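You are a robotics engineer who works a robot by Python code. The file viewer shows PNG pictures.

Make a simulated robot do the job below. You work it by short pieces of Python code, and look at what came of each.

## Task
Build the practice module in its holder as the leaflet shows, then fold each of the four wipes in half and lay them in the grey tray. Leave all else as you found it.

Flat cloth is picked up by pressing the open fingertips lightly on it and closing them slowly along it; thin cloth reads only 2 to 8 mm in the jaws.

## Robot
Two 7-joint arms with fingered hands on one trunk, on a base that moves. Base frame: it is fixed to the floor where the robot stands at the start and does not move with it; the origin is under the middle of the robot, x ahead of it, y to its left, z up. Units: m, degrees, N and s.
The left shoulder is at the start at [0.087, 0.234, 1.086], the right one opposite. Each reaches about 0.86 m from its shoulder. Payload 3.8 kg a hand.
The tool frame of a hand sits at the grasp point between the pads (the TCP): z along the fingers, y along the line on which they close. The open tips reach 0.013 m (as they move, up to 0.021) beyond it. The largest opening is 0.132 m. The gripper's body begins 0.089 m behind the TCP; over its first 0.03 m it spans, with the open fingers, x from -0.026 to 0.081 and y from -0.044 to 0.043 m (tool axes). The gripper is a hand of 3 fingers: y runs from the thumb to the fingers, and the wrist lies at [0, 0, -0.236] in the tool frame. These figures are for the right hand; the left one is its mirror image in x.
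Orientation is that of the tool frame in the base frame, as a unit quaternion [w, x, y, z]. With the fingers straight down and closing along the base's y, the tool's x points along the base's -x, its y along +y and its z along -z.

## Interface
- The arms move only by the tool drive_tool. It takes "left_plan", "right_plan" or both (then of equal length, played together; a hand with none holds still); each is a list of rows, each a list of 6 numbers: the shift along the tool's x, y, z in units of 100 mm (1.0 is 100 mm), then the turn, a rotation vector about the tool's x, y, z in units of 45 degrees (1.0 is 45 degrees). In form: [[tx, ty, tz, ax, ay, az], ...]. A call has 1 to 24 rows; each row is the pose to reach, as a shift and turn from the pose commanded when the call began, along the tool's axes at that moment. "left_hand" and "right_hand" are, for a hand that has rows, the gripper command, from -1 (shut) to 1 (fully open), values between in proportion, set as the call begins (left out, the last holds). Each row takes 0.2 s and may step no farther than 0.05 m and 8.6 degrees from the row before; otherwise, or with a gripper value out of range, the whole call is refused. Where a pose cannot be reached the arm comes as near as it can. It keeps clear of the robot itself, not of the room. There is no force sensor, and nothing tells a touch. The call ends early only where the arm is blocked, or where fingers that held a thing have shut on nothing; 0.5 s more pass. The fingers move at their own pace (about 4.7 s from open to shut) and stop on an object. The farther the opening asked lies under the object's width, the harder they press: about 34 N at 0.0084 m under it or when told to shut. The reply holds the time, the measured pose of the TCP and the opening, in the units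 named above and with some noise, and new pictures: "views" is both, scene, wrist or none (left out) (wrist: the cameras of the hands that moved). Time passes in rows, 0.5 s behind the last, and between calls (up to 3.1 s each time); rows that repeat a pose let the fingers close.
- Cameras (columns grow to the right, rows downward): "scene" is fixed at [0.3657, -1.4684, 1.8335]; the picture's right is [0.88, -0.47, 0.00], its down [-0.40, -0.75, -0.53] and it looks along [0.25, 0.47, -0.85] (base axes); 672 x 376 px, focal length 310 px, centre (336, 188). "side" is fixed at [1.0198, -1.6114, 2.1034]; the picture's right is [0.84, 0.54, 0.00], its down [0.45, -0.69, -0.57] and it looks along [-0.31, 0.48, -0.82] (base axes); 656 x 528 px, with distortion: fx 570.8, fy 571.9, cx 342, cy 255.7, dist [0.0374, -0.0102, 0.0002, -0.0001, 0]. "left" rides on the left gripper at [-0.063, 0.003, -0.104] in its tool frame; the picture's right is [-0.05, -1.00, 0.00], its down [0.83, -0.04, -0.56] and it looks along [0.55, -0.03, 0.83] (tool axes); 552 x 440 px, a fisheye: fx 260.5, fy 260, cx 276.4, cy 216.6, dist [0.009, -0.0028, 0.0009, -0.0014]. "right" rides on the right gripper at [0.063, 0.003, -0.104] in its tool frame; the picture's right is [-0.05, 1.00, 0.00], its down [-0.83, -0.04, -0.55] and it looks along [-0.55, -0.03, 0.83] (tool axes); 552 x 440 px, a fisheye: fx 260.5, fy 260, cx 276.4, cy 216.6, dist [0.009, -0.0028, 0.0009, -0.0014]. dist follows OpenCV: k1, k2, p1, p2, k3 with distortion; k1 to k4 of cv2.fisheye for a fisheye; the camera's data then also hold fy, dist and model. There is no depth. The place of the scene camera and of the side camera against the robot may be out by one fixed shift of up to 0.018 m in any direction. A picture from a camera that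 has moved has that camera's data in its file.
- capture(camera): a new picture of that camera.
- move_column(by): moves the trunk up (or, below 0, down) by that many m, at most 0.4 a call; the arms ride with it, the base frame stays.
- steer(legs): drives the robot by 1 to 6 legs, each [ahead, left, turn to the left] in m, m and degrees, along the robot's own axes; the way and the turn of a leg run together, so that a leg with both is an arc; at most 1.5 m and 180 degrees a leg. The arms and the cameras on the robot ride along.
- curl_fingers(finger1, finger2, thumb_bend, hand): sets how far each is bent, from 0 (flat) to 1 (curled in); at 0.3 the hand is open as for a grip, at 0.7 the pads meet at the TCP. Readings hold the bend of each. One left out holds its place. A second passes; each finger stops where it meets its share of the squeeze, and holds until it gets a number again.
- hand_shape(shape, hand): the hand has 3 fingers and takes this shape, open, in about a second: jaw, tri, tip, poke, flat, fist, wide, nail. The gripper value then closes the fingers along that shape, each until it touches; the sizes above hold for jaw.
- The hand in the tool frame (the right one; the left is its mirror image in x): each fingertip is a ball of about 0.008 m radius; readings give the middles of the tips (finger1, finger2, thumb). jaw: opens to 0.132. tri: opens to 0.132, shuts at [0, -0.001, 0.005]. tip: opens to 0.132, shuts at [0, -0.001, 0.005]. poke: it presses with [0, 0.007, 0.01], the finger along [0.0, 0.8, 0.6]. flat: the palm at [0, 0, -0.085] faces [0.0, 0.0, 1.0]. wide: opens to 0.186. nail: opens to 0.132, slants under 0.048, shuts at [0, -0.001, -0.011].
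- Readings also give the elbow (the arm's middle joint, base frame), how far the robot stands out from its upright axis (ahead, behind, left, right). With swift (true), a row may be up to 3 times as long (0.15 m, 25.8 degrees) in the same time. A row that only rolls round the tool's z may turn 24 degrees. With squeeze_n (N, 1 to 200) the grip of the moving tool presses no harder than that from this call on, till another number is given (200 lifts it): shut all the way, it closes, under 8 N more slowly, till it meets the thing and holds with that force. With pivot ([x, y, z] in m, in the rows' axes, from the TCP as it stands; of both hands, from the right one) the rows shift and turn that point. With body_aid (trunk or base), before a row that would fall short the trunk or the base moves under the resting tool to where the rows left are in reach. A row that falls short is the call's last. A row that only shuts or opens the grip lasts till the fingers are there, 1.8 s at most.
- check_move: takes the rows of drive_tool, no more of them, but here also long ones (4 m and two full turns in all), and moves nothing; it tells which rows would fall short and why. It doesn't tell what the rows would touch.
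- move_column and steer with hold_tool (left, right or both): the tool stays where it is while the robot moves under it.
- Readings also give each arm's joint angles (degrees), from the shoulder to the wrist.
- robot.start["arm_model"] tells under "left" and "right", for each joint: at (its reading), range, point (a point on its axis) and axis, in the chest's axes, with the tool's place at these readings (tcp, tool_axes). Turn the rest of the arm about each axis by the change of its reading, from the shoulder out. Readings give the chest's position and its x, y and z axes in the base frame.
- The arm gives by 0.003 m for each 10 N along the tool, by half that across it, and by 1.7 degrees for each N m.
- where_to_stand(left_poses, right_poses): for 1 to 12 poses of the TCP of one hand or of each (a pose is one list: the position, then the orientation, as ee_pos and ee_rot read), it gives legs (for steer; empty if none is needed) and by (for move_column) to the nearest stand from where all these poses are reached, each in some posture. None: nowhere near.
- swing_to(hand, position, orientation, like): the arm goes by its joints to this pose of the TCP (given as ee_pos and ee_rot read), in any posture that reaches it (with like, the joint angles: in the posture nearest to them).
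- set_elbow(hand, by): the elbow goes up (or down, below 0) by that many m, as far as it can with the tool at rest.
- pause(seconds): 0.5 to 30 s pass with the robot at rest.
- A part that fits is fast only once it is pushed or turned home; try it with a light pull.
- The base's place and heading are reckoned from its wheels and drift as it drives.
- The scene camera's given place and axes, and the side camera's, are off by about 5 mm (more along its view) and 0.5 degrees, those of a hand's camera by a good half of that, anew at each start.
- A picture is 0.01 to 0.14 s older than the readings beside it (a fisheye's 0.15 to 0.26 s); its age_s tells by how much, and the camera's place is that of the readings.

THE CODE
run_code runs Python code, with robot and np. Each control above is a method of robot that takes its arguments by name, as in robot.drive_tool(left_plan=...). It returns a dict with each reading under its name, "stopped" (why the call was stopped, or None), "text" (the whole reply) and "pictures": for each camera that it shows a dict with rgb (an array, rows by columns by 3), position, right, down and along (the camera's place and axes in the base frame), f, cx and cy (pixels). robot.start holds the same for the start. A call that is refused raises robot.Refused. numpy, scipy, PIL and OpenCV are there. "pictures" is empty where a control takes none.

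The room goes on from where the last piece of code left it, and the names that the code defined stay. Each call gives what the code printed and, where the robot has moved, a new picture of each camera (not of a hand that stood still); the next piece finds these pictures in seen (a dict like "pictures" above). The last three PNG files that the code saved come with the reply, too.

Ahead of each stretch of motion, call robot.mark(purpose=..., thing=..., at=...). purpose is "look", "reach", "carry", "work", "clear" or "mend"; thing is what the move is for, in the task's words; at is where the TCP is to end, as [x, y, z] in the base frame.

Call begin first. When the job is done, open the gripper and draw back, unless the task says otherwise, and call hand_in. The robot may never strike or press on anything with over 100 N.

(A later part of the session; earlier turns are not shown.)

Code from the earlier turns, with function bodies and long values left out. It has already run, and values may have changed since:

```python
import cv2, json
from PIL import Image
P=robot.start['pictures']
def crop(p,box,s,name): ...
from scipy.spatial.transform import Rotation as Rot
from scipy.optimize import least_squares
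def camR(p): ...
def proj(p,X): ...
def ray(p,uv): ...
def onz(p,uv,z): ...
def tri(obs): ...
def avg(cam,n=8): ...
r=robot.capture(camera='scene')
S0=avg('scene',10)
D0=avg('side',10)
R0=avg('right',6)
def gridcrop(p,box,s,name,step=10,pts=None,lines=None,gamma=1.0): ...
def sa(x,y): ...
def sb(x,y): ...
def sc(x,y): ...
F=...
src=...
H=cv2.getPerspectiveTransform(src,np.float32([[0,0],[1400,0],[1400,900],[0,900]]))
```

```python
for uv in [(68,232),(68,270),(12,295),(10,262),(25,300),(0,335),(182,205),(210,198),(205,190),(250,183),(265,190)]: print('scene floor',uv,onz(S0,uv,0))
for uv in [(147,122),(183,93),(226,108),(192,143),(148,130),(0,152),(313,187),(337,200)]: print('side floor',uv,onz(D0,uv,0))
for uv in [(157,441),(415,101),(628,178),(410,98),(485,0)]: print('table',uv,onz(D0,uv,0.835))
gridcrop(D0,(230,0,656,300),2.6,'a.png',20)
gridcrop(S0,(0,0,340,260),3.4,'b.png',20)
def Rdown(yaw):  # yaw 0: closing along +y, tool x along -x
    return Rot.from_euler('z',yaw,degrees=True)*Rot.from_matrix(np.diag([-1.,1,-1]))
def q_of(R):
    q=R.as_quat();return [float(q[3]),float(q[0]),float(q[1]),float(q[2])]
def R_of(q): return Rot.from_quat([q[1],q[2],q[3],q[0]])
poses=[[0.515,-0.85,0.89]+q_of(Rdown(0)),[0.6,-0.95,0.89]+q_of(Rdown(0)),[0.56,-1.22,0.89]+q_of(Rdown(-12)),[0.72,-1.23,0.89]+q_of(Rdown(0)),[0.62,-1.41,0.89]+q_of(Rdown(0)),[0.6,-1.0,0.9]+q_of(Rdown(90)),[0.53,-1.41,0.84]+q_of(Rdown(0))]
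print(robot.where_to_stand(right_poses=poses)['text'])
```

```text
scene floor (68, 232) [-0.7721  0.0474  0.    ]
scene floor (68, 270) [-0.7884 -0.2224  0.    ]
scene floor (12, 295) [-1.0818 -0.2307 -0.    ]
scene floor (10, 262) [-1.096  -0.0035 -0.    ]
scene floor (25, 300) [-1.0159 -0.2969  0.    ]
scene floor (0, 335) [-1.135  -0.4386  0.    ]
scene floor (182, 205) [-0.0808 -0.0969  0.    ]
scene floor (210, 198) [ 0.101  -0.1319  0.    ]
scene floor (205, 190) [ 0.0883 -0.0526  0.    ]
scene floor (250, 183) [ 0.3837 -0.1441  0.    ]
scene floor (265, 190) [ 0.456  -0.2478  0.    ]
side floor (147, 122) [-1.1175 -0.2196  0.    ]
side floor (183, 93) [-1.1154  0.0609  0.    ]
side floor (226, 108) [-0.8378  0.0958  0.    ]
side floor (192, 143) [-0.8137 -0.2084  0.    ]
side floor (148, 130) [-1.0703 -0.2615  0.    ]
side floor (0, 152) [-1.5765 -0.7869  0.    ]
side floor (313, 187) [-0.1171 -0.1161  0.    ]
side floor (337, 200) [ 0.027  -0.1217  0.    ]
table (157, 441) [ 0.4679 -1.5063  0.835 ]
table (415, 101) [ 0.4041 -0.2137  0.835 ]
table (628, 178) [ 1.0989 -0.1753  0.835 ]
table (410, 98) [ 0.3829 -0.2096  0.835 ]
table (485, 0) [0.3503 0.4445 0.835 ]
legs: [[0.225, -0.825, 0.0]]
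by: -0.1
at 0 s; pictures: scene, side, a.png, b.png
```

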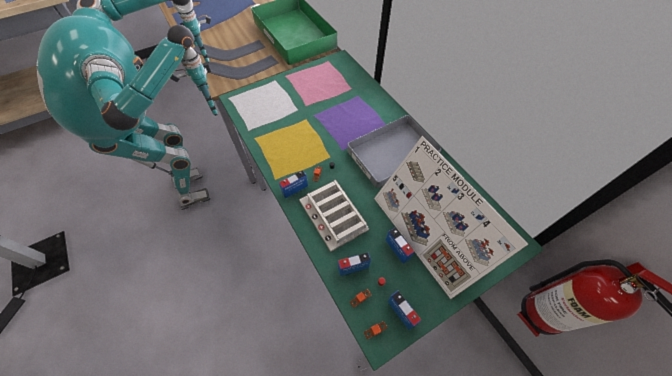

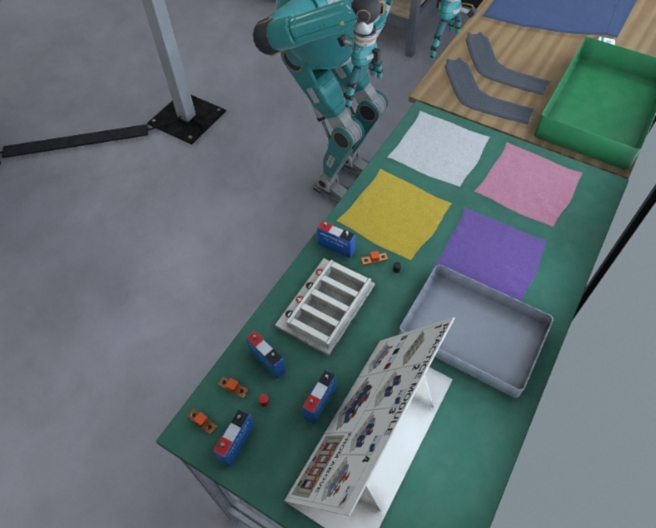

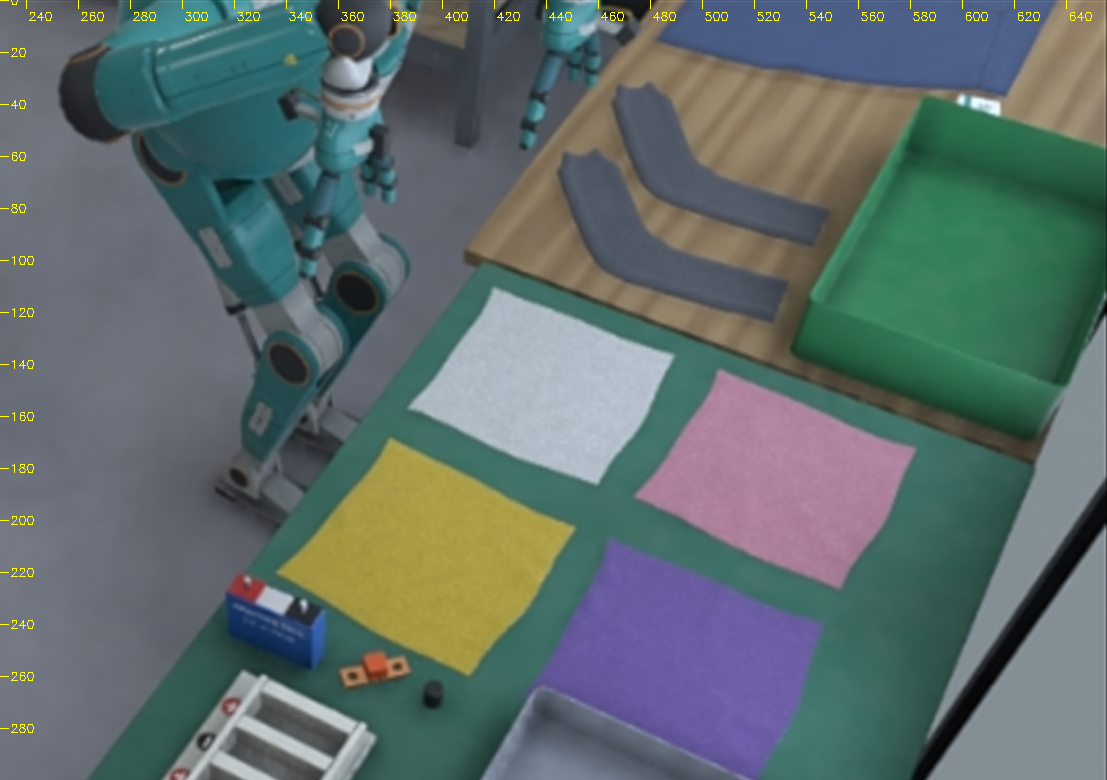

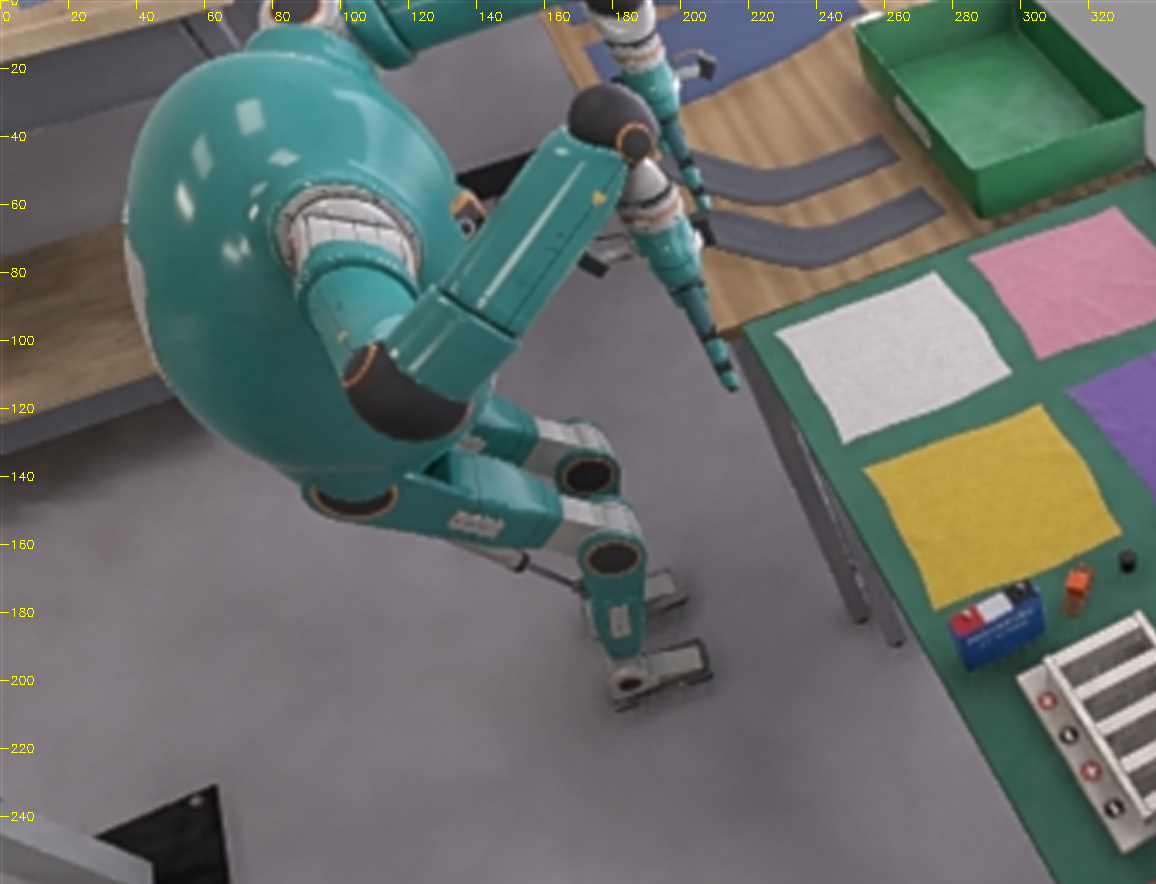

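```python
AM=robot.start['arm_model']
def fk(side,q):
    m=AM[side];R=np.eye(3);t=np.zeros(3);pts=[]
    for i in range(7):
        a=np.array(m['axis'][i]);p=np.array(m['point'][i])
        pts.append(R@p+t)
        Ri=Rot.from_rotvec(a/np.linalg.norm(a)*np.radians(q[i]-m['at'][i])).as_matrix()
        t=R@(p-Ri@p)+t;R=R@Ri
    return R@np.array(m['tcp'])+t,R@np.array(m['tool_axes']).T,np.array(pts)
def chest(st):
    return np.array(st['chest position']),np.array(st['chest axes']).T
cp,cR=chest(robot.start)
for s in ['left','right']:
    p,R,pts=fk(s,robot.start[s+'_joint angles']);print(cp+cR@p,(cR@R).round(2),(cp+pts@cR.T))
def ik(side,pos,R,cp,cR,q0,w=0.0005):
    lo,hi=np.array(AM[side]['range']).T
    pl=cR.T@(np.array(pos)-cp);Rl=cR.T@R.as_matrix()
    q0=np.clip(q0,lo+1,hi-1)
    def f(q):
        p,Rq,_=fk(side,q)
        return np.r_[(p-pl)*10,Rot.from_matrix(Rq.T@Rl).as_rotvec(),w*np.radians(q-q0),w*4*((q-(lo+hi)/2)/((hi-lo)/2))**4]
    r=least_squares(f,q0,bounds=(lo,hi),x_scale=50)
    return r.x,np.linalg.norm(r.fun[:3])/10,np.degrees(np.linalg.norm(r.fun[3:6]))
for base in [(0.16,-0.92),(0.2,-0.92)]:
    print('base',base)
    c=cp+[base[0],base[1],0];q=np.array(robot.start['right_joint angles'])
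    for name,pos,yaw in [('A',(0.515,-0.85,0.89),5),('s1',(0.6,-0.95,0.89),3),('B',(0.56,-1.22,0.89),-12),('C',(0.72,-1.23,0.89),4),('s2',(0.6,-1.0,0.89),93),('s2up',(0.6,-1.0,0.99),93),('D',(0.62,-1.41,0.89),7),('L3',(0.53,-1.41,0.85),0),('l',(0.6,-1.0,0.94),-87),('L1',(0.62,-0.83,0.85),45),('bc',(0.685,-0.83,0.85),0)]:
        q,e,ea=ik('right',pos,Rdown(yaw),c,cR,q)
        print(name,q.round(0),round(e,4),round(ea,1),(c+cR@fk('right',q)[2][3]).round(2))
```

```text
[ 0.4346 -0.0853  0.979 ] [[-1.   -0.01  0.01]
 [-0.01  1.    0.  ]
 [-0.01 -0.   -1.  ]] [[ 0.0588  0.1738  1.0675]
 [ 0.0876  0.2336  1.0861]
 [ 0.1839  0.2318  1.0958]
 [ 0.407   0.1991  1.1267]
 [ 0.4354  0.1084  1.157 ]
 [ 0.4332 -0.0853  1.2154]
 [ 0.4335 -0.0853  1.1604]]
[ 0.3691 -0.4829  1.0421] [[-1.   -0.01  0.  ]
 [-0.01  1.   -0.  ]
 [-0.   -0.   -1.  ]] [[ 0.0588 -0.174   1.0675]
 [ 0.0574 -0.243   1.0683]
 [ 0.0658 -0.3376  1.0865]
 [ 0.1111 -0.5534  1.1431]
 [ 0.198  -0.5496  1.1917]
 [ 0.3682 -0.4828  1.2785]
 [ 0.3685 -0.4829  1.2235]]
base (0.16, -0.92)
A [122.  30. -74. 109.  97. -89.  11.] 0.0 0.0 [ 0.57 -1.14  1.13]
s1 [125.  49. -85. 109. 102. -82.  -7.] 0.0 0.0 [ 0.55 -1.24  1.16]
B [112.  98. -82. 129. 102. -82. -23.] 0.0 0.0 [ 0.37 -1.44  1.16]
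C [116.  78. -87.  90. 103. -84. -57.] 0.0 0.0 [ 0.47 -1.38  1.15]
s2 [ 124.   58.  -85.  114.  102.  -81. -101.] 0.0 0.0 [ 0.53 -1.29  1.17]
s2up [ 134.   60.  -82.  109.  114.  -89. -105.] 0.0 0.0 [ 0.51 -1.29  1.22]
D [106. 106. -84.  98. 104. -82. -82.] 0.0 0.0 [ 0.33 -1.46  1.16]
L3 [ 92. 120. -81. 116. 104. -70. -73.] 0.0 0.0 [ 0.25 -1.46  1.18]
l [130.  59. -85. 112. 109. -84.  77.] 0.0 0.0 [ 0.52 -1.29  1.2 ]
L1 [124.  26. -86.  86. 100. -80. -50.] 0.0 0.0 [ 0.57 -1.12  1.13]
bc [124.  23. -87.  69. 102. -82. -18.] 0.0 0.0 [ 0.56 -1.1   1.12]
base (0.2, -0.92)
A [123.  29. -74. 115.  98. -88.  19.] 0.0 0.0 [ 0.61 -1.13  1.13]
s1 [125.  50. -84. 117. 102. -81.   0.] 0.0 0.0 [ 0.59 -1.25  1.17]
B [107. 104. -75. 137. 102. -81. -20.] 0.0 0.0 [ 0.38 -1.45  1.16]
C [114.  84. -85. 101. 102. -84. -52.] 0.0 0.0 [ 0.48 -1.41  1.15]
s2 [124.  59. -84. 123. 102. -81. -94.] 0.0 0.0 [ 0.57 -1.29  1.17]
s2up [135.  61. -79. 117. 115. -89. -98.] 0.0 0.0 [ 0.55 -1.29  1.22]
D [102. 113. -82. 106. 105. -80. -81.] 0.0 0.0 [ 0.33 -1.46  1.17]
L3 [ 91. 127. -84. 122. 104. -67. -75.] 0.0 0.0 [ 0.26 -1.46  1.2 ]
l [131.  61. -84. 121. 109. -83.  84.] 0.0 0.0 [ 0.56 -1.29  1.2 ]
L1 [125.  27. -86.  95.  99. -79. -42.] 0.0 0.0 [ 0.61 -1.12  1.14]
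bc [125.  25. -87.  80. 101. -80. -10.] 0.0 0.0 [ 0.61 -1.11  1.13]
at 0 s; pictures: none, as the robot has not moved
```

```python
L0=avg('left',4)
robot.mark(purpose='reach',thing='practice module parts and holder',at=[0.498,-1.413,1.042])
st=robot.steer(legs=[[0.135,-0.93,0.0]])
print(st['text'])
```

```text
clock: 8.7
left_ee_pos: [0.5658, -1.0286, 0.9788]
left_ee_rot: [0.003, -0.001, 1.0, 0.0]
left_gripper_width: 0.1319
left_shape: jaw
left_bend: [0.3, 0.3, 0.3]
left_fingertips: [[-0.0121, 0.0739, 0.0051], [0.0119, 0.0737, 0.0058], [0.0007, -0.0752, 0.0039]]
left_joint angles: [121.4, 25.2, -58.6, 87.9, -85.0, 106.8, 0.9]
left_elbow: [0.54, -0.744, 1.1271]
right_ee_pos: [0.4986, -1.426, 1.0421]
right_ee_rot: [0.002, 0.001, 1.0, 0.0]
right_gripper_width: 0.1319
right_shape: jaw
right_bend: [0.3, 0.3, 0.3]
right_fingertips: [[0.0115, 0.0742, 0.005], [-0.0116, 0.074, 0.0055], [-0.0006, -0.0747, 0.0039]]
right_joint angles: [-4.4, 102.0, 59.8, 99.7, 107.0, -115.2, -68.9]
right_elbow: [0.24, -1.495, 1.1431]
trunk travel left (down, up): [-0.377, 0.105]
robot x, y, heading: [0.1324, -0.9401, -0.1]
stands out: [0.52, 0.28, 0.3, 0.62]
chest position: [0.1728, -0.9413, 1.0762]
chest axes: [[0.8944, -0.0043, -0.4472], [0.0049, 1.0, 0.0002], [0.4472, -0.0023, 0.8944]]
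at 9 s; pictures: scene, right, left, side
```

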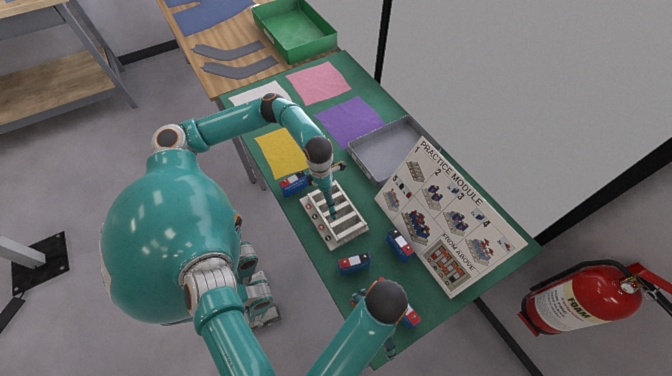

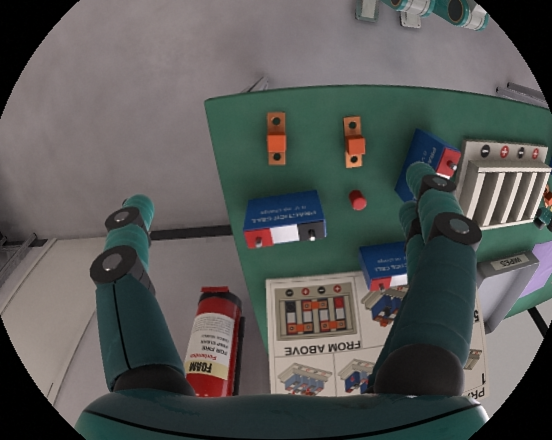

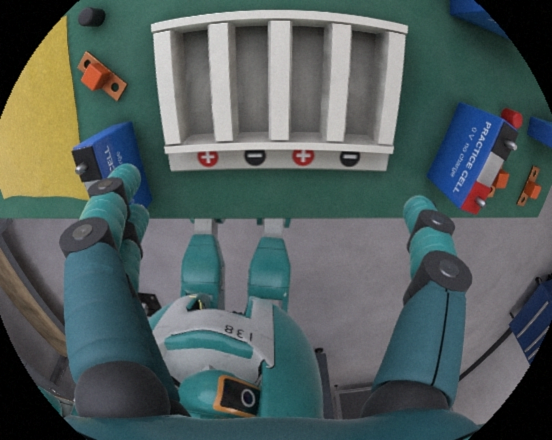

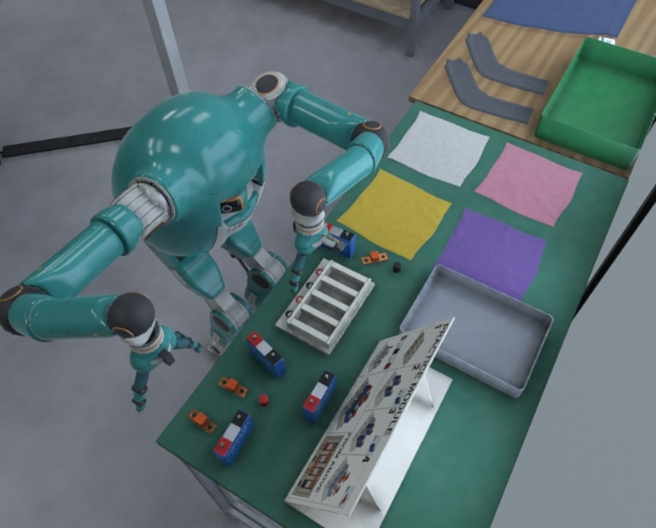

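```python
L1=avg('left',8);R1=avg('right',8);st1=st
gridcrop(L1,(50,0,430,220),3.4,'a.png',20)
gridcrop(R1,(230,100,552,300),4,'b.png',20)
gridcrop(R1,(255,265,405,400),7,'c.png',20)
print(L1['position'],R1['position'])
```

```text
[ 0.6273 -1.026   1.0834] [ 0.435  -1.423   1.1462]
at 9 s; pictures: a.png, b.png, c.png
```

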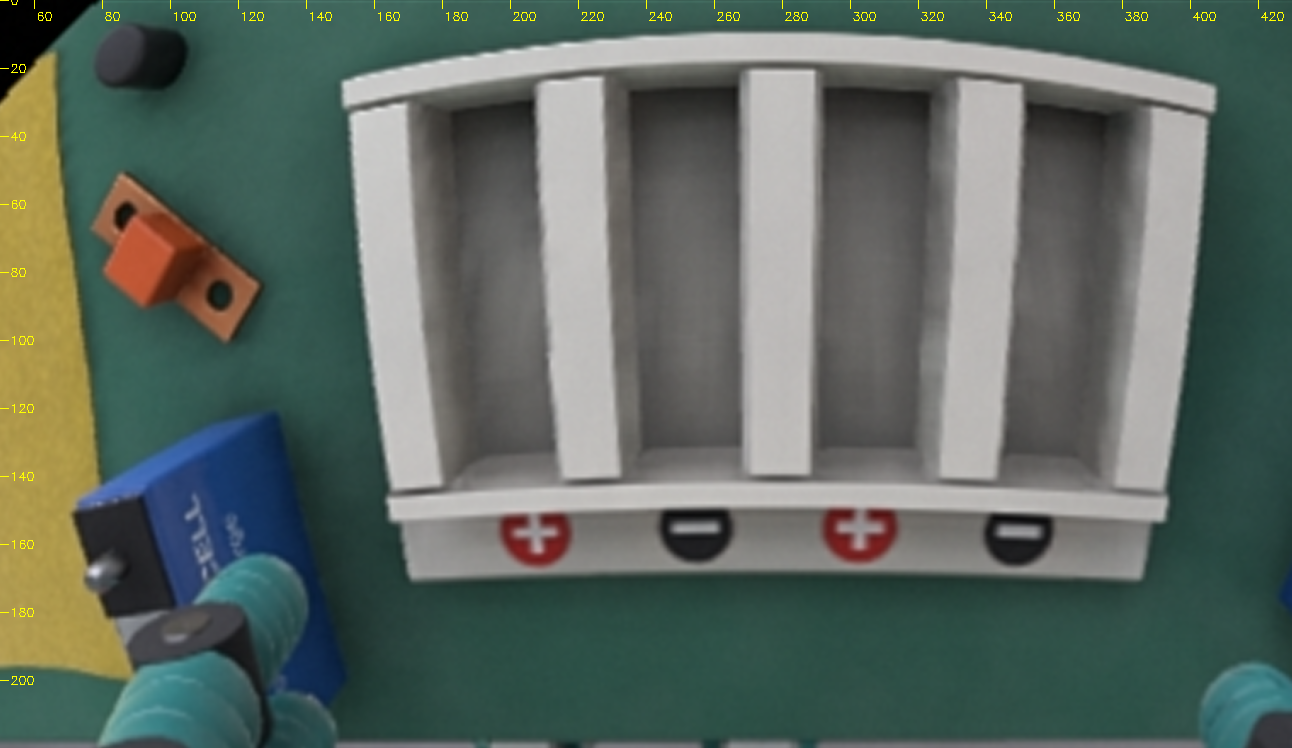

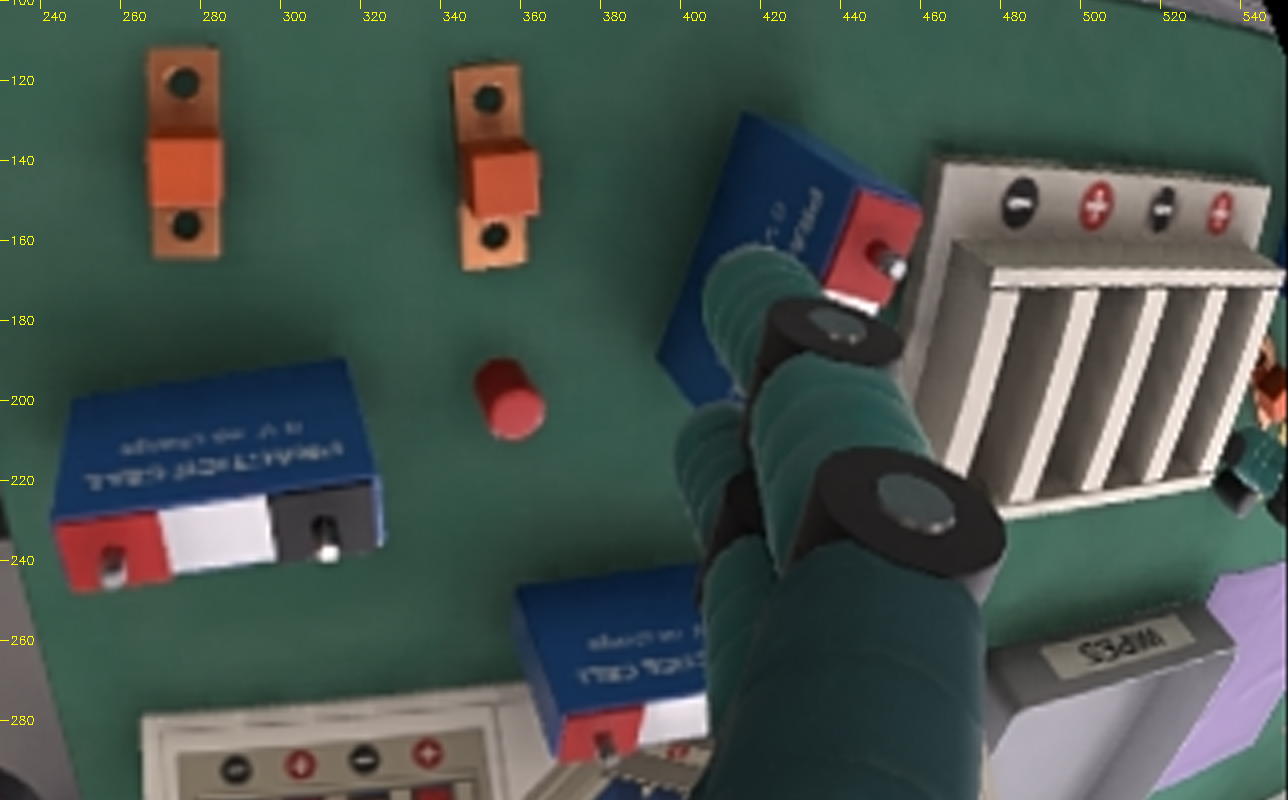

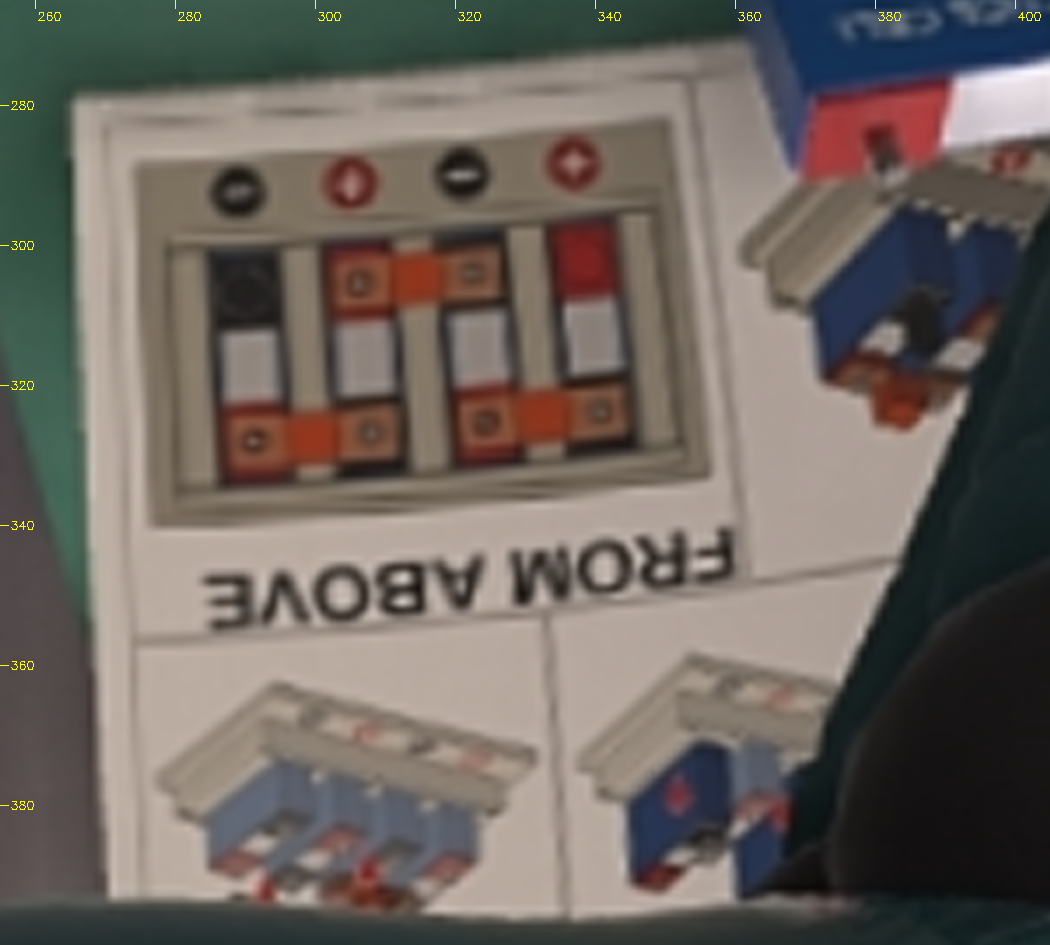

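```python
def la(x,y): return (50+x/3.4,y/3.4)
def rb(x,y): return (230+x/4,100+y/4)
OB={k:{'S':a,'D':b} for k,(a,b,c) in F.items()}
for k,(a,b,c) in F.items():
    if c is not None: OB[k]['R0']=c
for k,v in {'wall_BL':(343,80),'wall_BR':(1216,86),'wall_FL':(390,521),'wall_FR':(1166,521),'base_FL':(409,581),'base_FR':(1143,580),'m1':(536,533),'m2':(696,528),'m3':(859,527),'m4':(1018,531),'L1k':(138,262),'blkcap':(118,57),'A-':(97,574)}.items(): OB[k]['L1']=la(*v)
for k,v in {'L3h1':(184,83),'L3h2':(186,226),'L3k':(186,172),'L2h1':(488,99),'L2h2':(494,235),'L2k':(505,184),'redcap':(517,413),'D+':(113,575),'D-':(327,549),'B+':(897,268),'C+':(610,760),'m4':(1020,202),'m3':(1097,205),'m2':(1162,209),'m1':(1220,213),'base_FR':(944,163),'base_FL':(1269,188),'wall_FR':(993,268),'wall_BR':(1003,520),'wall_BL':(1218,487),'redcap':(517,413)}.items(): OB[k]['R1']=rb(*v)
OB['redcap']['L1']=(514,117);OB['B+']['L1']=(481,203);OB['B-']['L1']=(514,147)
OB['yellow_c']['L1']=(1,197)
del OB['yellow_c']['L1']
OB['tabFR']={'S':(374.5,371),'D':(156.5,441),'R1':(205,100)}
OB['L1h1']={'D':sb(862,239),'L1':la(219,295)}
OB['L1h2']={'D':sb(931,225),'L1':la(126,214)}
def adj(p,d):
    q=dict(p);R=Rot.from_rotvec(d[3:]).as_matrix()
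    q['position']=np.array(p['position'])+d[:3]
    for k in ['right','down','along']: q[k]=R@np.array(p[k])
    return q
def BA(OB,cams,pri,sig=0.5):
    ck=list(cams);pk=[k for k in OB if len([c for c in OB[k] if c in cams])>1]
    X0=[tri([(cams[c],uv) for c,uv in OB[k].items() if c in cams])[0] for k in pk]
    def f(x):
        d=x[:6*len(ck)].reshape(-1,6);X=x[6*len(ck):].reshape(-1,3);r=[]
        for i,c in enumerate(ck):
            cc=adj(cams[c],d[i]);idx=[j for j,k in enumerate(pk) if c in OB[k]]
            r.append(((proj(cc,X[idx])-np.array([OB[pk[j]][c] for j in idx]))/sig).ravel())
            r.append(d[i]/np.r_[[pri[c][0]]*3,[np.radians(pri[c][1])]*3])
        return np.concatenate(r)
    r=least_squares(f,np.r_[np.zeros(6*len(ck)),np.ravel(X0)],loss='soft_l1',x_scale=0.001)
    d=r.x[:6*len(ck)].reshape(-1,6);X=r.x[6*len(ck):].reshape(-1,3)
    C={c:adj(cams[c],d[i]) for i,c in enumerate(ck)}
    for i,c in enumerate(ck): print(c,d[i,:3]*1000,np.degrees(d[i,3:]))
    PT=dict(zip(pk,X))
    for k in pk: print(k,PT[k],{c:np.round(proj(C[c],PT[k])[0]-uv,1).tolist() for c,uv in OB[k].items() if c in C})
    return C,PT
C,PT=BA(OB,{'S':S0,'D':D0,'R0':R0,'L1':L1,'R1':R1},{'S':(0.02,1),'D':(0.02,1),'R0':(0.015,0.8),'L1':(0.003,0.4),'R1':(0.003,0.4)})
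```

```text
S [ -0.1009 -24.6104  -1.0617] [ 0.3746 -0.2437 -0.0458]
D [ 5.9839 -3.1339  1.2924] [-0.1535 -0.546   0.4491]
R0 [-5.6561 -8.8266  5.0645] [ 0.1262 -0.5663  0.0645]
L1 [-1.5767  0.7568 -1.7754] [-0.0593  0.0794 -0.1895]
R1 [ 1.7025 -0.0106  1.4849] [ 0.0196 -0.0059 -0.2236]
yellow_c [ 0.4714 -0.7851  0.826 ] {'S': [0.0, -0.3], 'D': [0.4, 0.1], 'R0': [-0.2, -0.2]}
yellow_d [ 0.7135 -0.7872  0.8253] {'S': [-0.1, -0.2], 'D': [-0.0, 0.1]}
base_FL [ 0.5166 -0.9169  0.836 ] {'S': [0.1, -0.0], 'D': [-0.1, -0.2], 'L1': [0.1, -0.3], 'R1': [0.6, -0.2]}
base_FR [ 0.5281 -1.1492  0.8347] {'S': [0.5, 0.1], 'D': [-0.3, 0.2], 'R0': [-0.2, 0.5], 'L1': [-0.3, 0.0], 'R1': [0.0, -0.0]}
base_BR [ 0.6842 -1.1394  0.8376] {'S': [0.1, 0.2], 'D': [0.1, -0.1]}
wall_FL [ 0.5488 -0.9282  0.8692] {'S': [-0.1, -0.0], 'D': [-0.1, -1.0], 'L1': [0.1, -0.2]}
wall_FR [ 0.558  -1.1378  0.8635] {'S': [-0.3, -0.1], 'D': [-2.3, -0.3], 'R0': [-0.1, -0.4], 'L1': [0.0, -0.2], 'R1': [-0.1, 0.4]}
wall_BL [ 0.6656 -0.9218  0.8676] {'S': [0.1, 0.1], 'D': [0.1, 0.1], 'R0': [-0.4, 0.1], 'L1': [-0.2, 0.1], 'R1': [-1.6, -0.1]}
wall_BR [ 0.6758 -1.1296  0.8668] {'S': [-0.0, 0.0], 'D': [-0.2, -0.3], 'R0': [-0.5, 0.1], 'L1': [-0.3, 0.1], 'R1': [-19.3, 3.5]}
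m1 [ 0.5332 -0.9606  0.8375] {'S': [-0.0, 0.0], 'D': [-0.0, -0.2], 'L1': [0.1, -0.1], 'R1': [0.1, -0.1]}
m2 [ 0.5356 -1.0084  0.8369] {'S': [0.1, 0.1], 'D': [0.0, 0.0], 'R0': [0.1, 0.0], 'L1': [0.0, -0.0], 'R1': [0.2, -0.1]}
m3 [ 0.538  -1.0561  0.8366] {'S': [-0.1, 0.1], 'D': [0.3, 0.0], 'R0': [0.4, -0.1], 'L1': [0.1, 0.2], 'R1': [0.0, 0.1]}
m4 [ 0.5405 -1.1043  0.836 ] {'S': [0.2, 0.1], 'D': [0.4, -0.2], 'R0': [0.3, -0.2], 'L1': [0.1, 0.2], 'R1': [-0.0, 0.1]}
A+ [ 0.4895 -0.8676  0.913 ] {'S': [-0.1, 0.3], 'D': [-0.1, -0.1], 'R0': [0.1, 0.1]}
A- [ 0.5545 -0.8619  0.914 ] {'S': [0.0, -0.1], 'D': [0.3, 0.2], 'R0': [0.1, 0.1], 'L1': [0.1, 0.2]}
B+ [ 0.5381 -1.2255  0.911 ] {'S': [0.0, -0.4], 'D': [0.6, -0.2], 'R1': [-0.2, -0.3], 'L1': [0.2, 0.0]}
B- [ 0.6002 -1.2405  0.9131] {'S': [-0.0, -0.2], 'D': [-0.5, -0.1], 'L1': [0.0, -0.1]}
C+ [ 0.7352 -1.2808  0.9122] {'S': [0.1, -0.1], 'D': [-0.1, 0.1], 'R1': [0.1, -0.0]}
C- [ 0.7307 -1.2155  0.9112] {'S': [0.0, 0.1], 'D': [0.0, -0.0]}
D+ [ 0.6341 -1.4556  0.9092] {'S': [-0.1, 0.0], 'D': [0.0, -0.0], 'R1': [-0.0, 0.0]}
D- [ 0.6263 -1.3921  0.9112] {'S': [0.1, 0.0], 'D': [-0.1, 0.1], 'R1': [0.1, -0.0]}
redcap [ 0.6259 -1.3153  0.8406] {'S': [0.3, -0.1], 'D': [0.9, 0.8], 'R1': [0.2, -0.2], 'L1': [0.0, 0.4]}
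blkcap [ 0.6947 -0.8348  0.8467] {'S': [-0.3, -0.3], 'D': [-0.0, -0.3], 'L1': [0.2, -0.1]}
L1k [ 0.6283 -0.8401  0.8482] {'S': [-0.3, 0.5], 'D': [-0.2, 0.3], 'L1': [-0.2, -0.1]}
L2k [ 0.541  -1.3271  0.8401] {'S': [0.1, 0.0], 'D': [-0.2, 0.7], 'R1': [0.4, -0.0]}
L3k [ 0.5343 -1.4278  0.8403] {'S': [0.1, 0.1], 'D': [-0.2, 0.1], 'R1': [0.2, 0.0]}
L2h1 [ 0.5163 -1.3312  0.8273] {'S': [0.3, -0.1], 'D': [0.0, -0.1], 'R1': [-0.1, -0.1]}
L2h2 [ 0.565  -1.3253  0.8243] {'S': [-0.4, 0.2], 'D': [0.1, 0.0], 'R1': [0.0, 0.1]}
L3h1 [ 0.5099 -1.4275  0.8226] {'S': [0.3, -0.1], 'D': [0.3, -0.3], 'R1': [-0.2, -0.1]}
L3h2 [ 0.5581 -1.4294  0.8251] {'S': [-0.8, 0.7], 'D': [0.2, -0.1], 'R1': [-0.0, 0.2]}
leaf_BL [ 0.7672 -1.0423  0.8318] {'S': [0.3, -0.1], 'D': [-0.4, -0.1], 'R0': [0.3, 0.1]}
tabFR [ 0.4762 -1.5169  0.8113] {'S': [-0.4, -0.5], 'D': [-0.1, 0.2], 'R1': [-0.1, 0.0]}
L1h1 [ 0.6124 -0.8565  0.8286] {'D': [-0.0, 0.2], 'L1': [-0.1, 0.0]}
L1h2 [ 0.6454 -0.821   0.8283] {'D': [-0.0, 0.3], 'L1': [-0.1, 0.0]}
at 9 s; pictures: none, as the robot has not moved
```

```python
from scipy.spatial.transform import Slerp
from scipy.interpolate import PchipInterpolator
CMD={s:(np.array(st[s+'_ee_pos']),R_of(st[s+'_ee_rot'])) for s in ['left','right']}
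def sync(st,sides=('left','right')):
    for s in sides: CMD[s]=(np.array(st[s+'_ee_pos']),R_of(st[s+'_ee_rot']))
def rows_from(side,poses):
    p0,R0_=CMD[side]
    return [list(map(float,np.r_[R0_.inv().apply(np.array(p)-p0)/0.1,np.degrees((R0_.inv()*R).as_rotvec())/45])) for p,R in poses]
def path(side,wps,v=0.03,w=7.0,n=None,blend=0.03,ease=True):
    """wps: list of (pos,Rot). corners rounded; v m/row, w deg/row peak"""
    P=[CMD[side][0]]+[np.array(p,float) for p,_ in wps];Rs=[CMD[side][1]]+[R for _,R in wps]
    c=[max(np.linalg.norm(P[i+1]-P[i])/v,np.degrees((Rs[i].inv()*Rs[i+1]).magnitude())/w,1e-6) for i in range(len(P)-1)]
    s=np.r_[0,np.cumsum(c)];T=s[-1];sl=Slerp(s,Rot.concatenate(Rs));P=np.array(P)
    if n is None: n=int(np.ceil(T+(1.5 if ease and T>1.5 else 0)-1e-6));n=max(n,1)
    u=np.arange(1,n+1)/n
    if ease and n>2:
        a=min(0.3,1.5/n);vm=1/(1-a)
        u=np.where(u<a,vm*u*u/(2*a),np.where(u>1-a,1-vm*(1-u)**2/(2*a),vm*(u-a/2)))
    out=[]
    for t in u*T:
        h=min(blend/v,t,T-t) if len(wps)>1 else 0
        tt=np.linspace(t-h,t+h,9)
        out.append((np.array([np.interp(tt,s,P[:,k]).mean() for k in range(3)]),sl(min(max(t,0),T))))
    return out
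def brief(st,sides):
    for s in sides:
        p=np.array(st[s+'_ee_pos']);R=R_of(st[s+'_ee_rot'])
        print(s,'pos',p,'err mm',((p-CMD[s][0])*1000).round(1),'rot err',np.degrees((R*CMD[s][1].inv()).as_rotvec()).round(2),'w',st[s+'_gripper_width'],'q',st[s+'_joint angles'],'t',st['clock'],'stopped',st['stopped'])
def drive(left=None,right=None,lh=None,rh=None,check=False,**kw):
    global st
    n=max(len(x) for x in (left,right) if x is not None)
    PL={s:(x+[x[-1]]*(n-len(x))) for s,x in (('left',left),('right',right)) if x is not None}
    for i in range(0,n,24):
        a={s+'_plan':rows_from(s,x[i:i+24]) for s,x in PL.items()}
        if check:
            print(robot.check_move(**a)['text']);return
        if lh is not None and left is not None: a['left_hand']=float(lh)
        if rh is not None and right is not None: a['right_hand']=float(rh)
        st=robot.drive_tool(**a,**kw)
        for s,x in PL.items(): CMD[s]=x[i:i+24][-1]
        if st['stopped']:
            print('STOPPED',st['text']);brief(st,PL);sync(st,PL);return st
    brief(st,PL);return st
def hold(side,n): return [CMD[side]]*n
def gv(w): return 2*w/0.132-1
pl=path('left',[((0.62,-0.62,0.97),Rdown(90))],v=0.04)
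pr=path('right',[((0.56,-1.04,0.99),Rdown(3))],v=0.04,n=len(pl))
print(len(pl));drive(left=pl,right=pr,check=True)
cp,cR=chest(st)
print(ik('left',(0.62,-0.62,0.97),Rdown(90),cp,cR,np.array(st['left_joint angles'])))
```

```text
15
right hand would fall short: row 13, 14, 15 (row 13: joint 2 at its end (1 is at the shoulder); short by 0.011 m and 0.0 degrees; the last pose is in reach with the trunk moved by -0.2 m; with body_aid the robot looks for a place from which the rows are in reach)
left fingertips at the last pose, as now bent (base frame): [[0.546, -0.608, 0.965], [0.546, -0.632, 0.965], [0.695, -0.62, 0.966]]
right fingertips at the last pose, as now bent (base frame): [[0.543, -0.966, 0.985], [0.567, -0.965, 0.985], [0.563, -1.114, 0.986]]
(array([124.9012,  90.383 , -85.0854, 104.6586, -71.9218,  92.5896,
        41.7412]), np.float64(4.3618542040103564e-08), np.float64(8.164655340489236e-05))
at 9 s; pictures: scene, side
```

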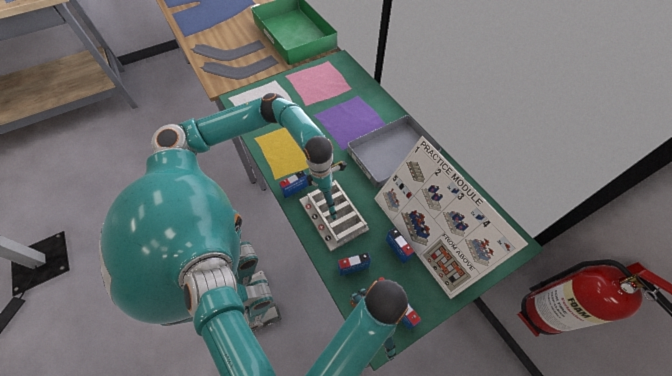

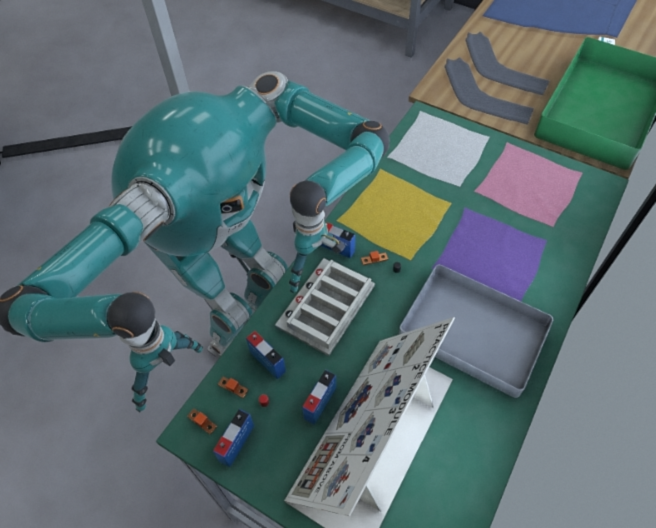

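```python
qa=np.array(st['right_joint angles'])
qb,e,ea=ik('right',(0.56,-1.04,1.0),Rdown(3),cp,cR,np.array([120,65,-80,110,105,-85,-20.]));print(qb,e,ea)
for u in np.linspace(0,1,11):
    p,R,pts=fk('right',qa+(qb-qa)*u);print(round(u,1),cp+cR@p,(cR@R)[:,2].round(2),(cp+cR@pts[3]).round(2))
```

```text
[135.2663  63.2312 -81.348  112.1133 115.235  -90.2815 -15.1052] 4.462376740246837e-08 8.074091320519898e-05
0.0 [ 0.4986 -1.4256  1.0418] [ 0.  0. -1.] [ 0.24 -1.49  1.14]
0.1 [ 0.5093 -1.4126  1.0184] [ 0.03  0.09 -1.  ] [ 0.25 -1.5   1.12]
0.2 [ 0.5263 -1.3865  0.9963] [ 0.04  0.18 -0.98] [ 0.26 -1.5   1.09]
0.3 [ 0.5468 -1.3474  0.9793] [ 0.03  0.27 -0.96] [ 0.29 -1.5   1.07]
0.4 [ 0.5666 -1.2975  0.9699] [ 0.01  0.33 -0.94] [ 0.32 -1.49  1.06]
0.5 [ 0.5813 -1.2408  0.9683] [-0.03  0.37 -0.93] [ 0.36 -1.47  1.06]
0.6 [ 0.5881 -1.1827  0.9726] [-0.06  0.36 -0.93] [ 0.4  -1.45  1.07]
0.7 [ 0.5863 -1.1289  0.98  ] [-0.09  0.32 -0.94] [ 0.43 -1.42  1.09]
0.8 [ 0.5781 -1.0847  0.9874] [-0.09  0.24 -0.97] [ 0.46 -1.39  1.13]
0.9 [ 0.5678 -1.0543  0.9937] [-0.06  0.13 -0.99] [ 0.47 -1.36  1.17]
1.0 [ 0.56 -1.04  1.  ] [-0. -0. -1.] [ 0.47 -1.33  1.22]
at 9 s; pictures: none, as the robot has not moved
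```

```python
robot.mark(purpose='clear',thing='holder',at=[0.62,-0.62,0.97])
drive(left=pl)
robot.mark(purpose='reach',thing='first cell',at=[0.522,-0.865,0.885])
qb,e,ea=ik('right',(0.56,-1.04,1.025),Rdown(3),cp,cR,np.array([120,65,-80,110,105,-85,-20.]))
st=robot.swing_to(hand='right',position=[0.56,-1.04,1.025],orientation=q_of(Rdown(3)),like=list(map(float,qb)))
CMD['right']=(np.array([0.56,-1.04,1.025]),Rdown(3))
print(st['text']);brief(st,['left','right'])
R2=avg('right',6);L2=avg('left',6)
gridcrop(R2,(130,60,460,260),4,'a.png',20)
```

```text
left pos [ 0.6199 -0.6195  0.9703] err mm [-0.1  0.5  0.3] rot err [-0.32  0.   -0.08] w 0.1319 q [111.5, 89.4, -68.1, 104.3, -74.5, 97.4, 42.8] t 12.1 stopped None
clock: 17.5
left_ee_pos: [0.6198, -0.6197, 0.9702]
left_ee_rot: [-0.001, -0.706, 0.708, -0.001]
left_gripper_width: 0.1319
left_shape: jaw
left_bend: [0.3, 0.3, 0.3]
left_fingertips: [[-0.0121, 0.0739, 0.0051], [0.0119, 0.0737, 0.0058], [0.0007, -0.0752, 0.0039]]
left_joint angles: [112.6, 89.5, -69.6, 104.4, -74.3, 96.9, 42.7]
left_elbow: [0.385, -0.4391, 1.1619]
right_ee_pos: [0.5602, -1.0401, 1.0248]
right_ee_rot: [-0.002, -0.027, 1.0, 0.001]
right_gripper_width: 0.1319
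right_shape: jaw
right_bend: [0.3, 0.3, 0.3]
right_fingertips: [[0.0115, 0.0742, 0.005], [-0.0116, 0.074, 0.0055], [-0.0006, -0.0747, 0.0039]]
right_joint angles: [134.7, 62.7, -76.9, 109.5, 116.5, -94.8, -15.4]
right_elbow: [0.4718, -1.3231, 1.2231]
trunk travel left (down, up): [-0.377, 0.105]
robot x, y, heading: [0.1324, -0.9402, -0.1]
stands out: [0.57, 0.28, 0.57, 0.44]
chest position: [0.1724, -0.9411, 1.077]
chest axes: [[0.8951, -0.0044, -0.4459], [0.0049, 1.0, 0.0], [0.4459, -0.0022, 0.8951]]
left pos [ 0.6198 -0.6197  0.9702] err mm [-0.2  0.3  0.2] rot err [-0.16  0.   -0.16] w 0.1319 q [112.6, 89.5, -69.6, 104.4, -74.3, 96.9, 42.7] t 17.5 stopped None
right pos [ 0.5602 -1.0401  1.0248] err mm [ 0.2 -0.1 -0.2] rot err [0.11 0.23 0.09] w 0.1319 q [134.7, 62.7, -76.9, 109.5, 116.5, -94.8, -15.4] t 17.5 stopped None
at 17 s; pictures: scene, right, left, side, a.png
```

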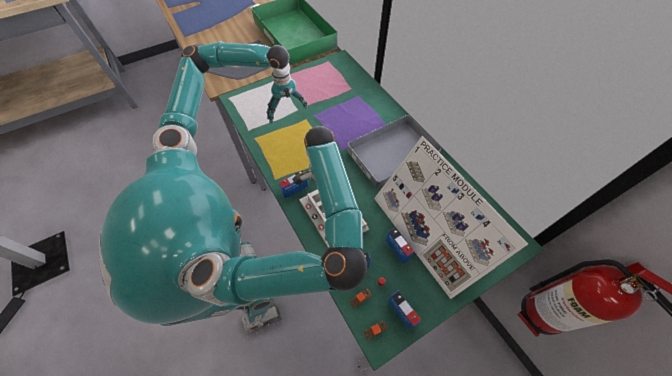

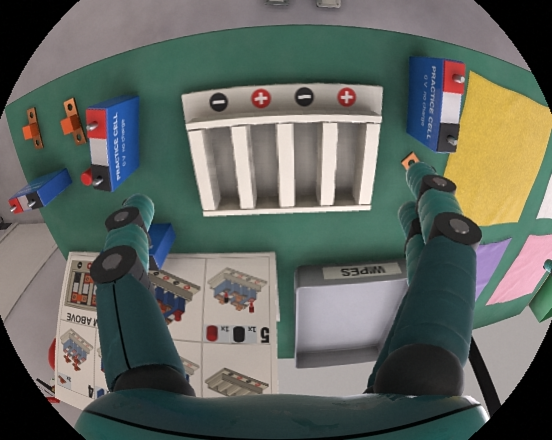

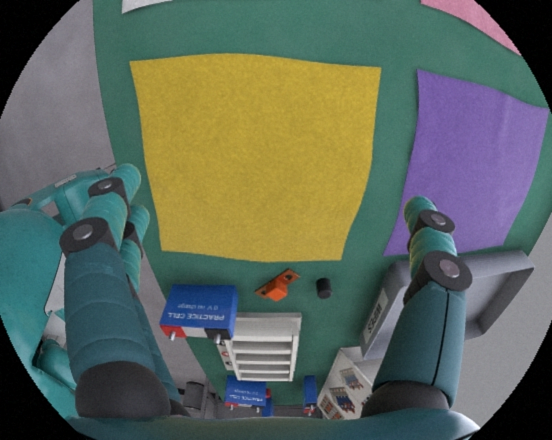

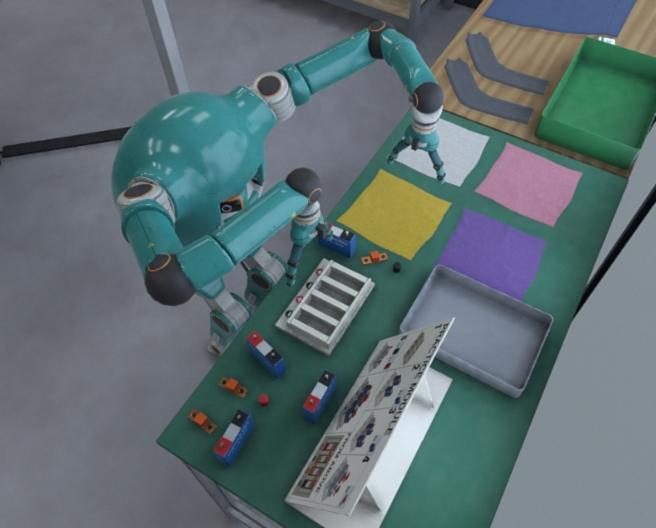

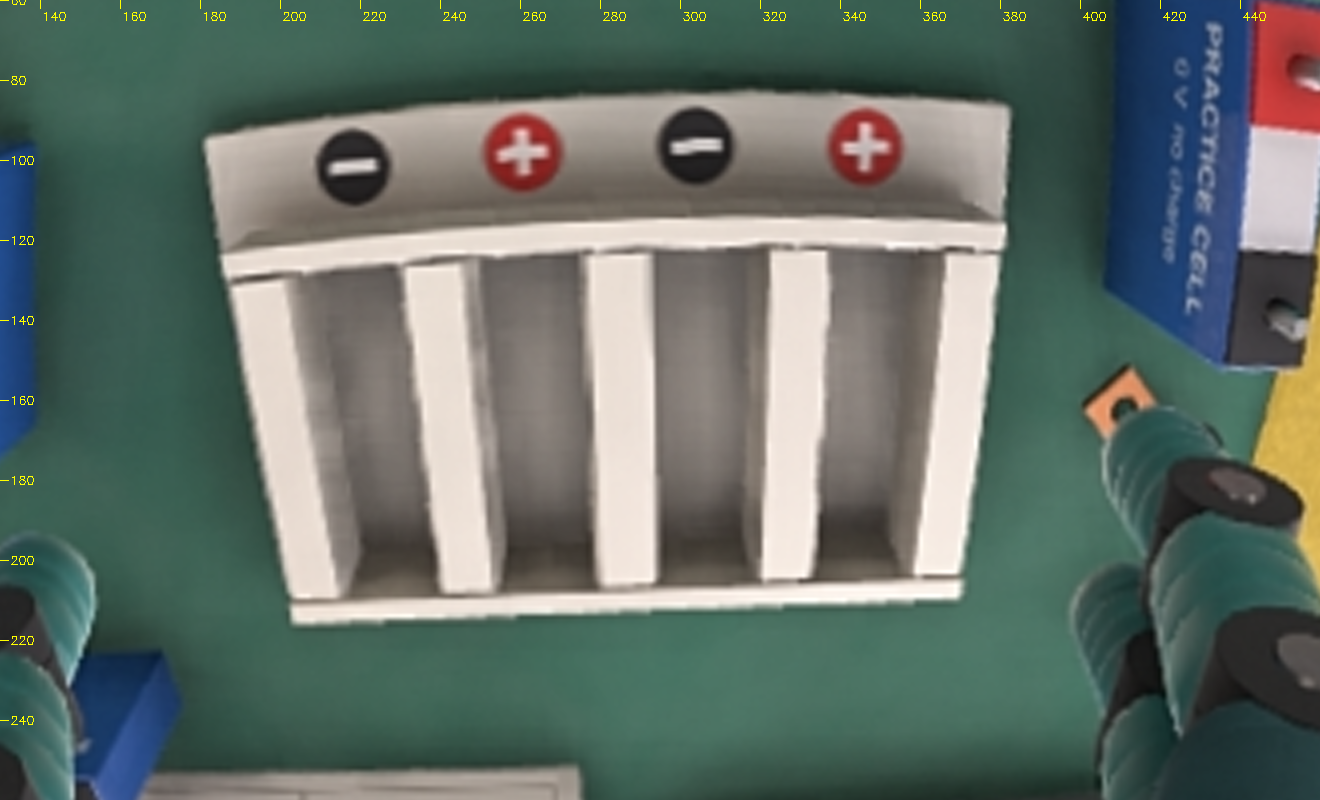

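```python
gridcrop(R2,(395,45,485,165),9,'a.png',10)
gridcrop(R2,(0,85,150,225),7,'b.png',10)
gridcrop(L2,(150,255,345,420),6,'c.png',10)
```

```text
at 17 s; pictures: a.png, b.png, c.png
```

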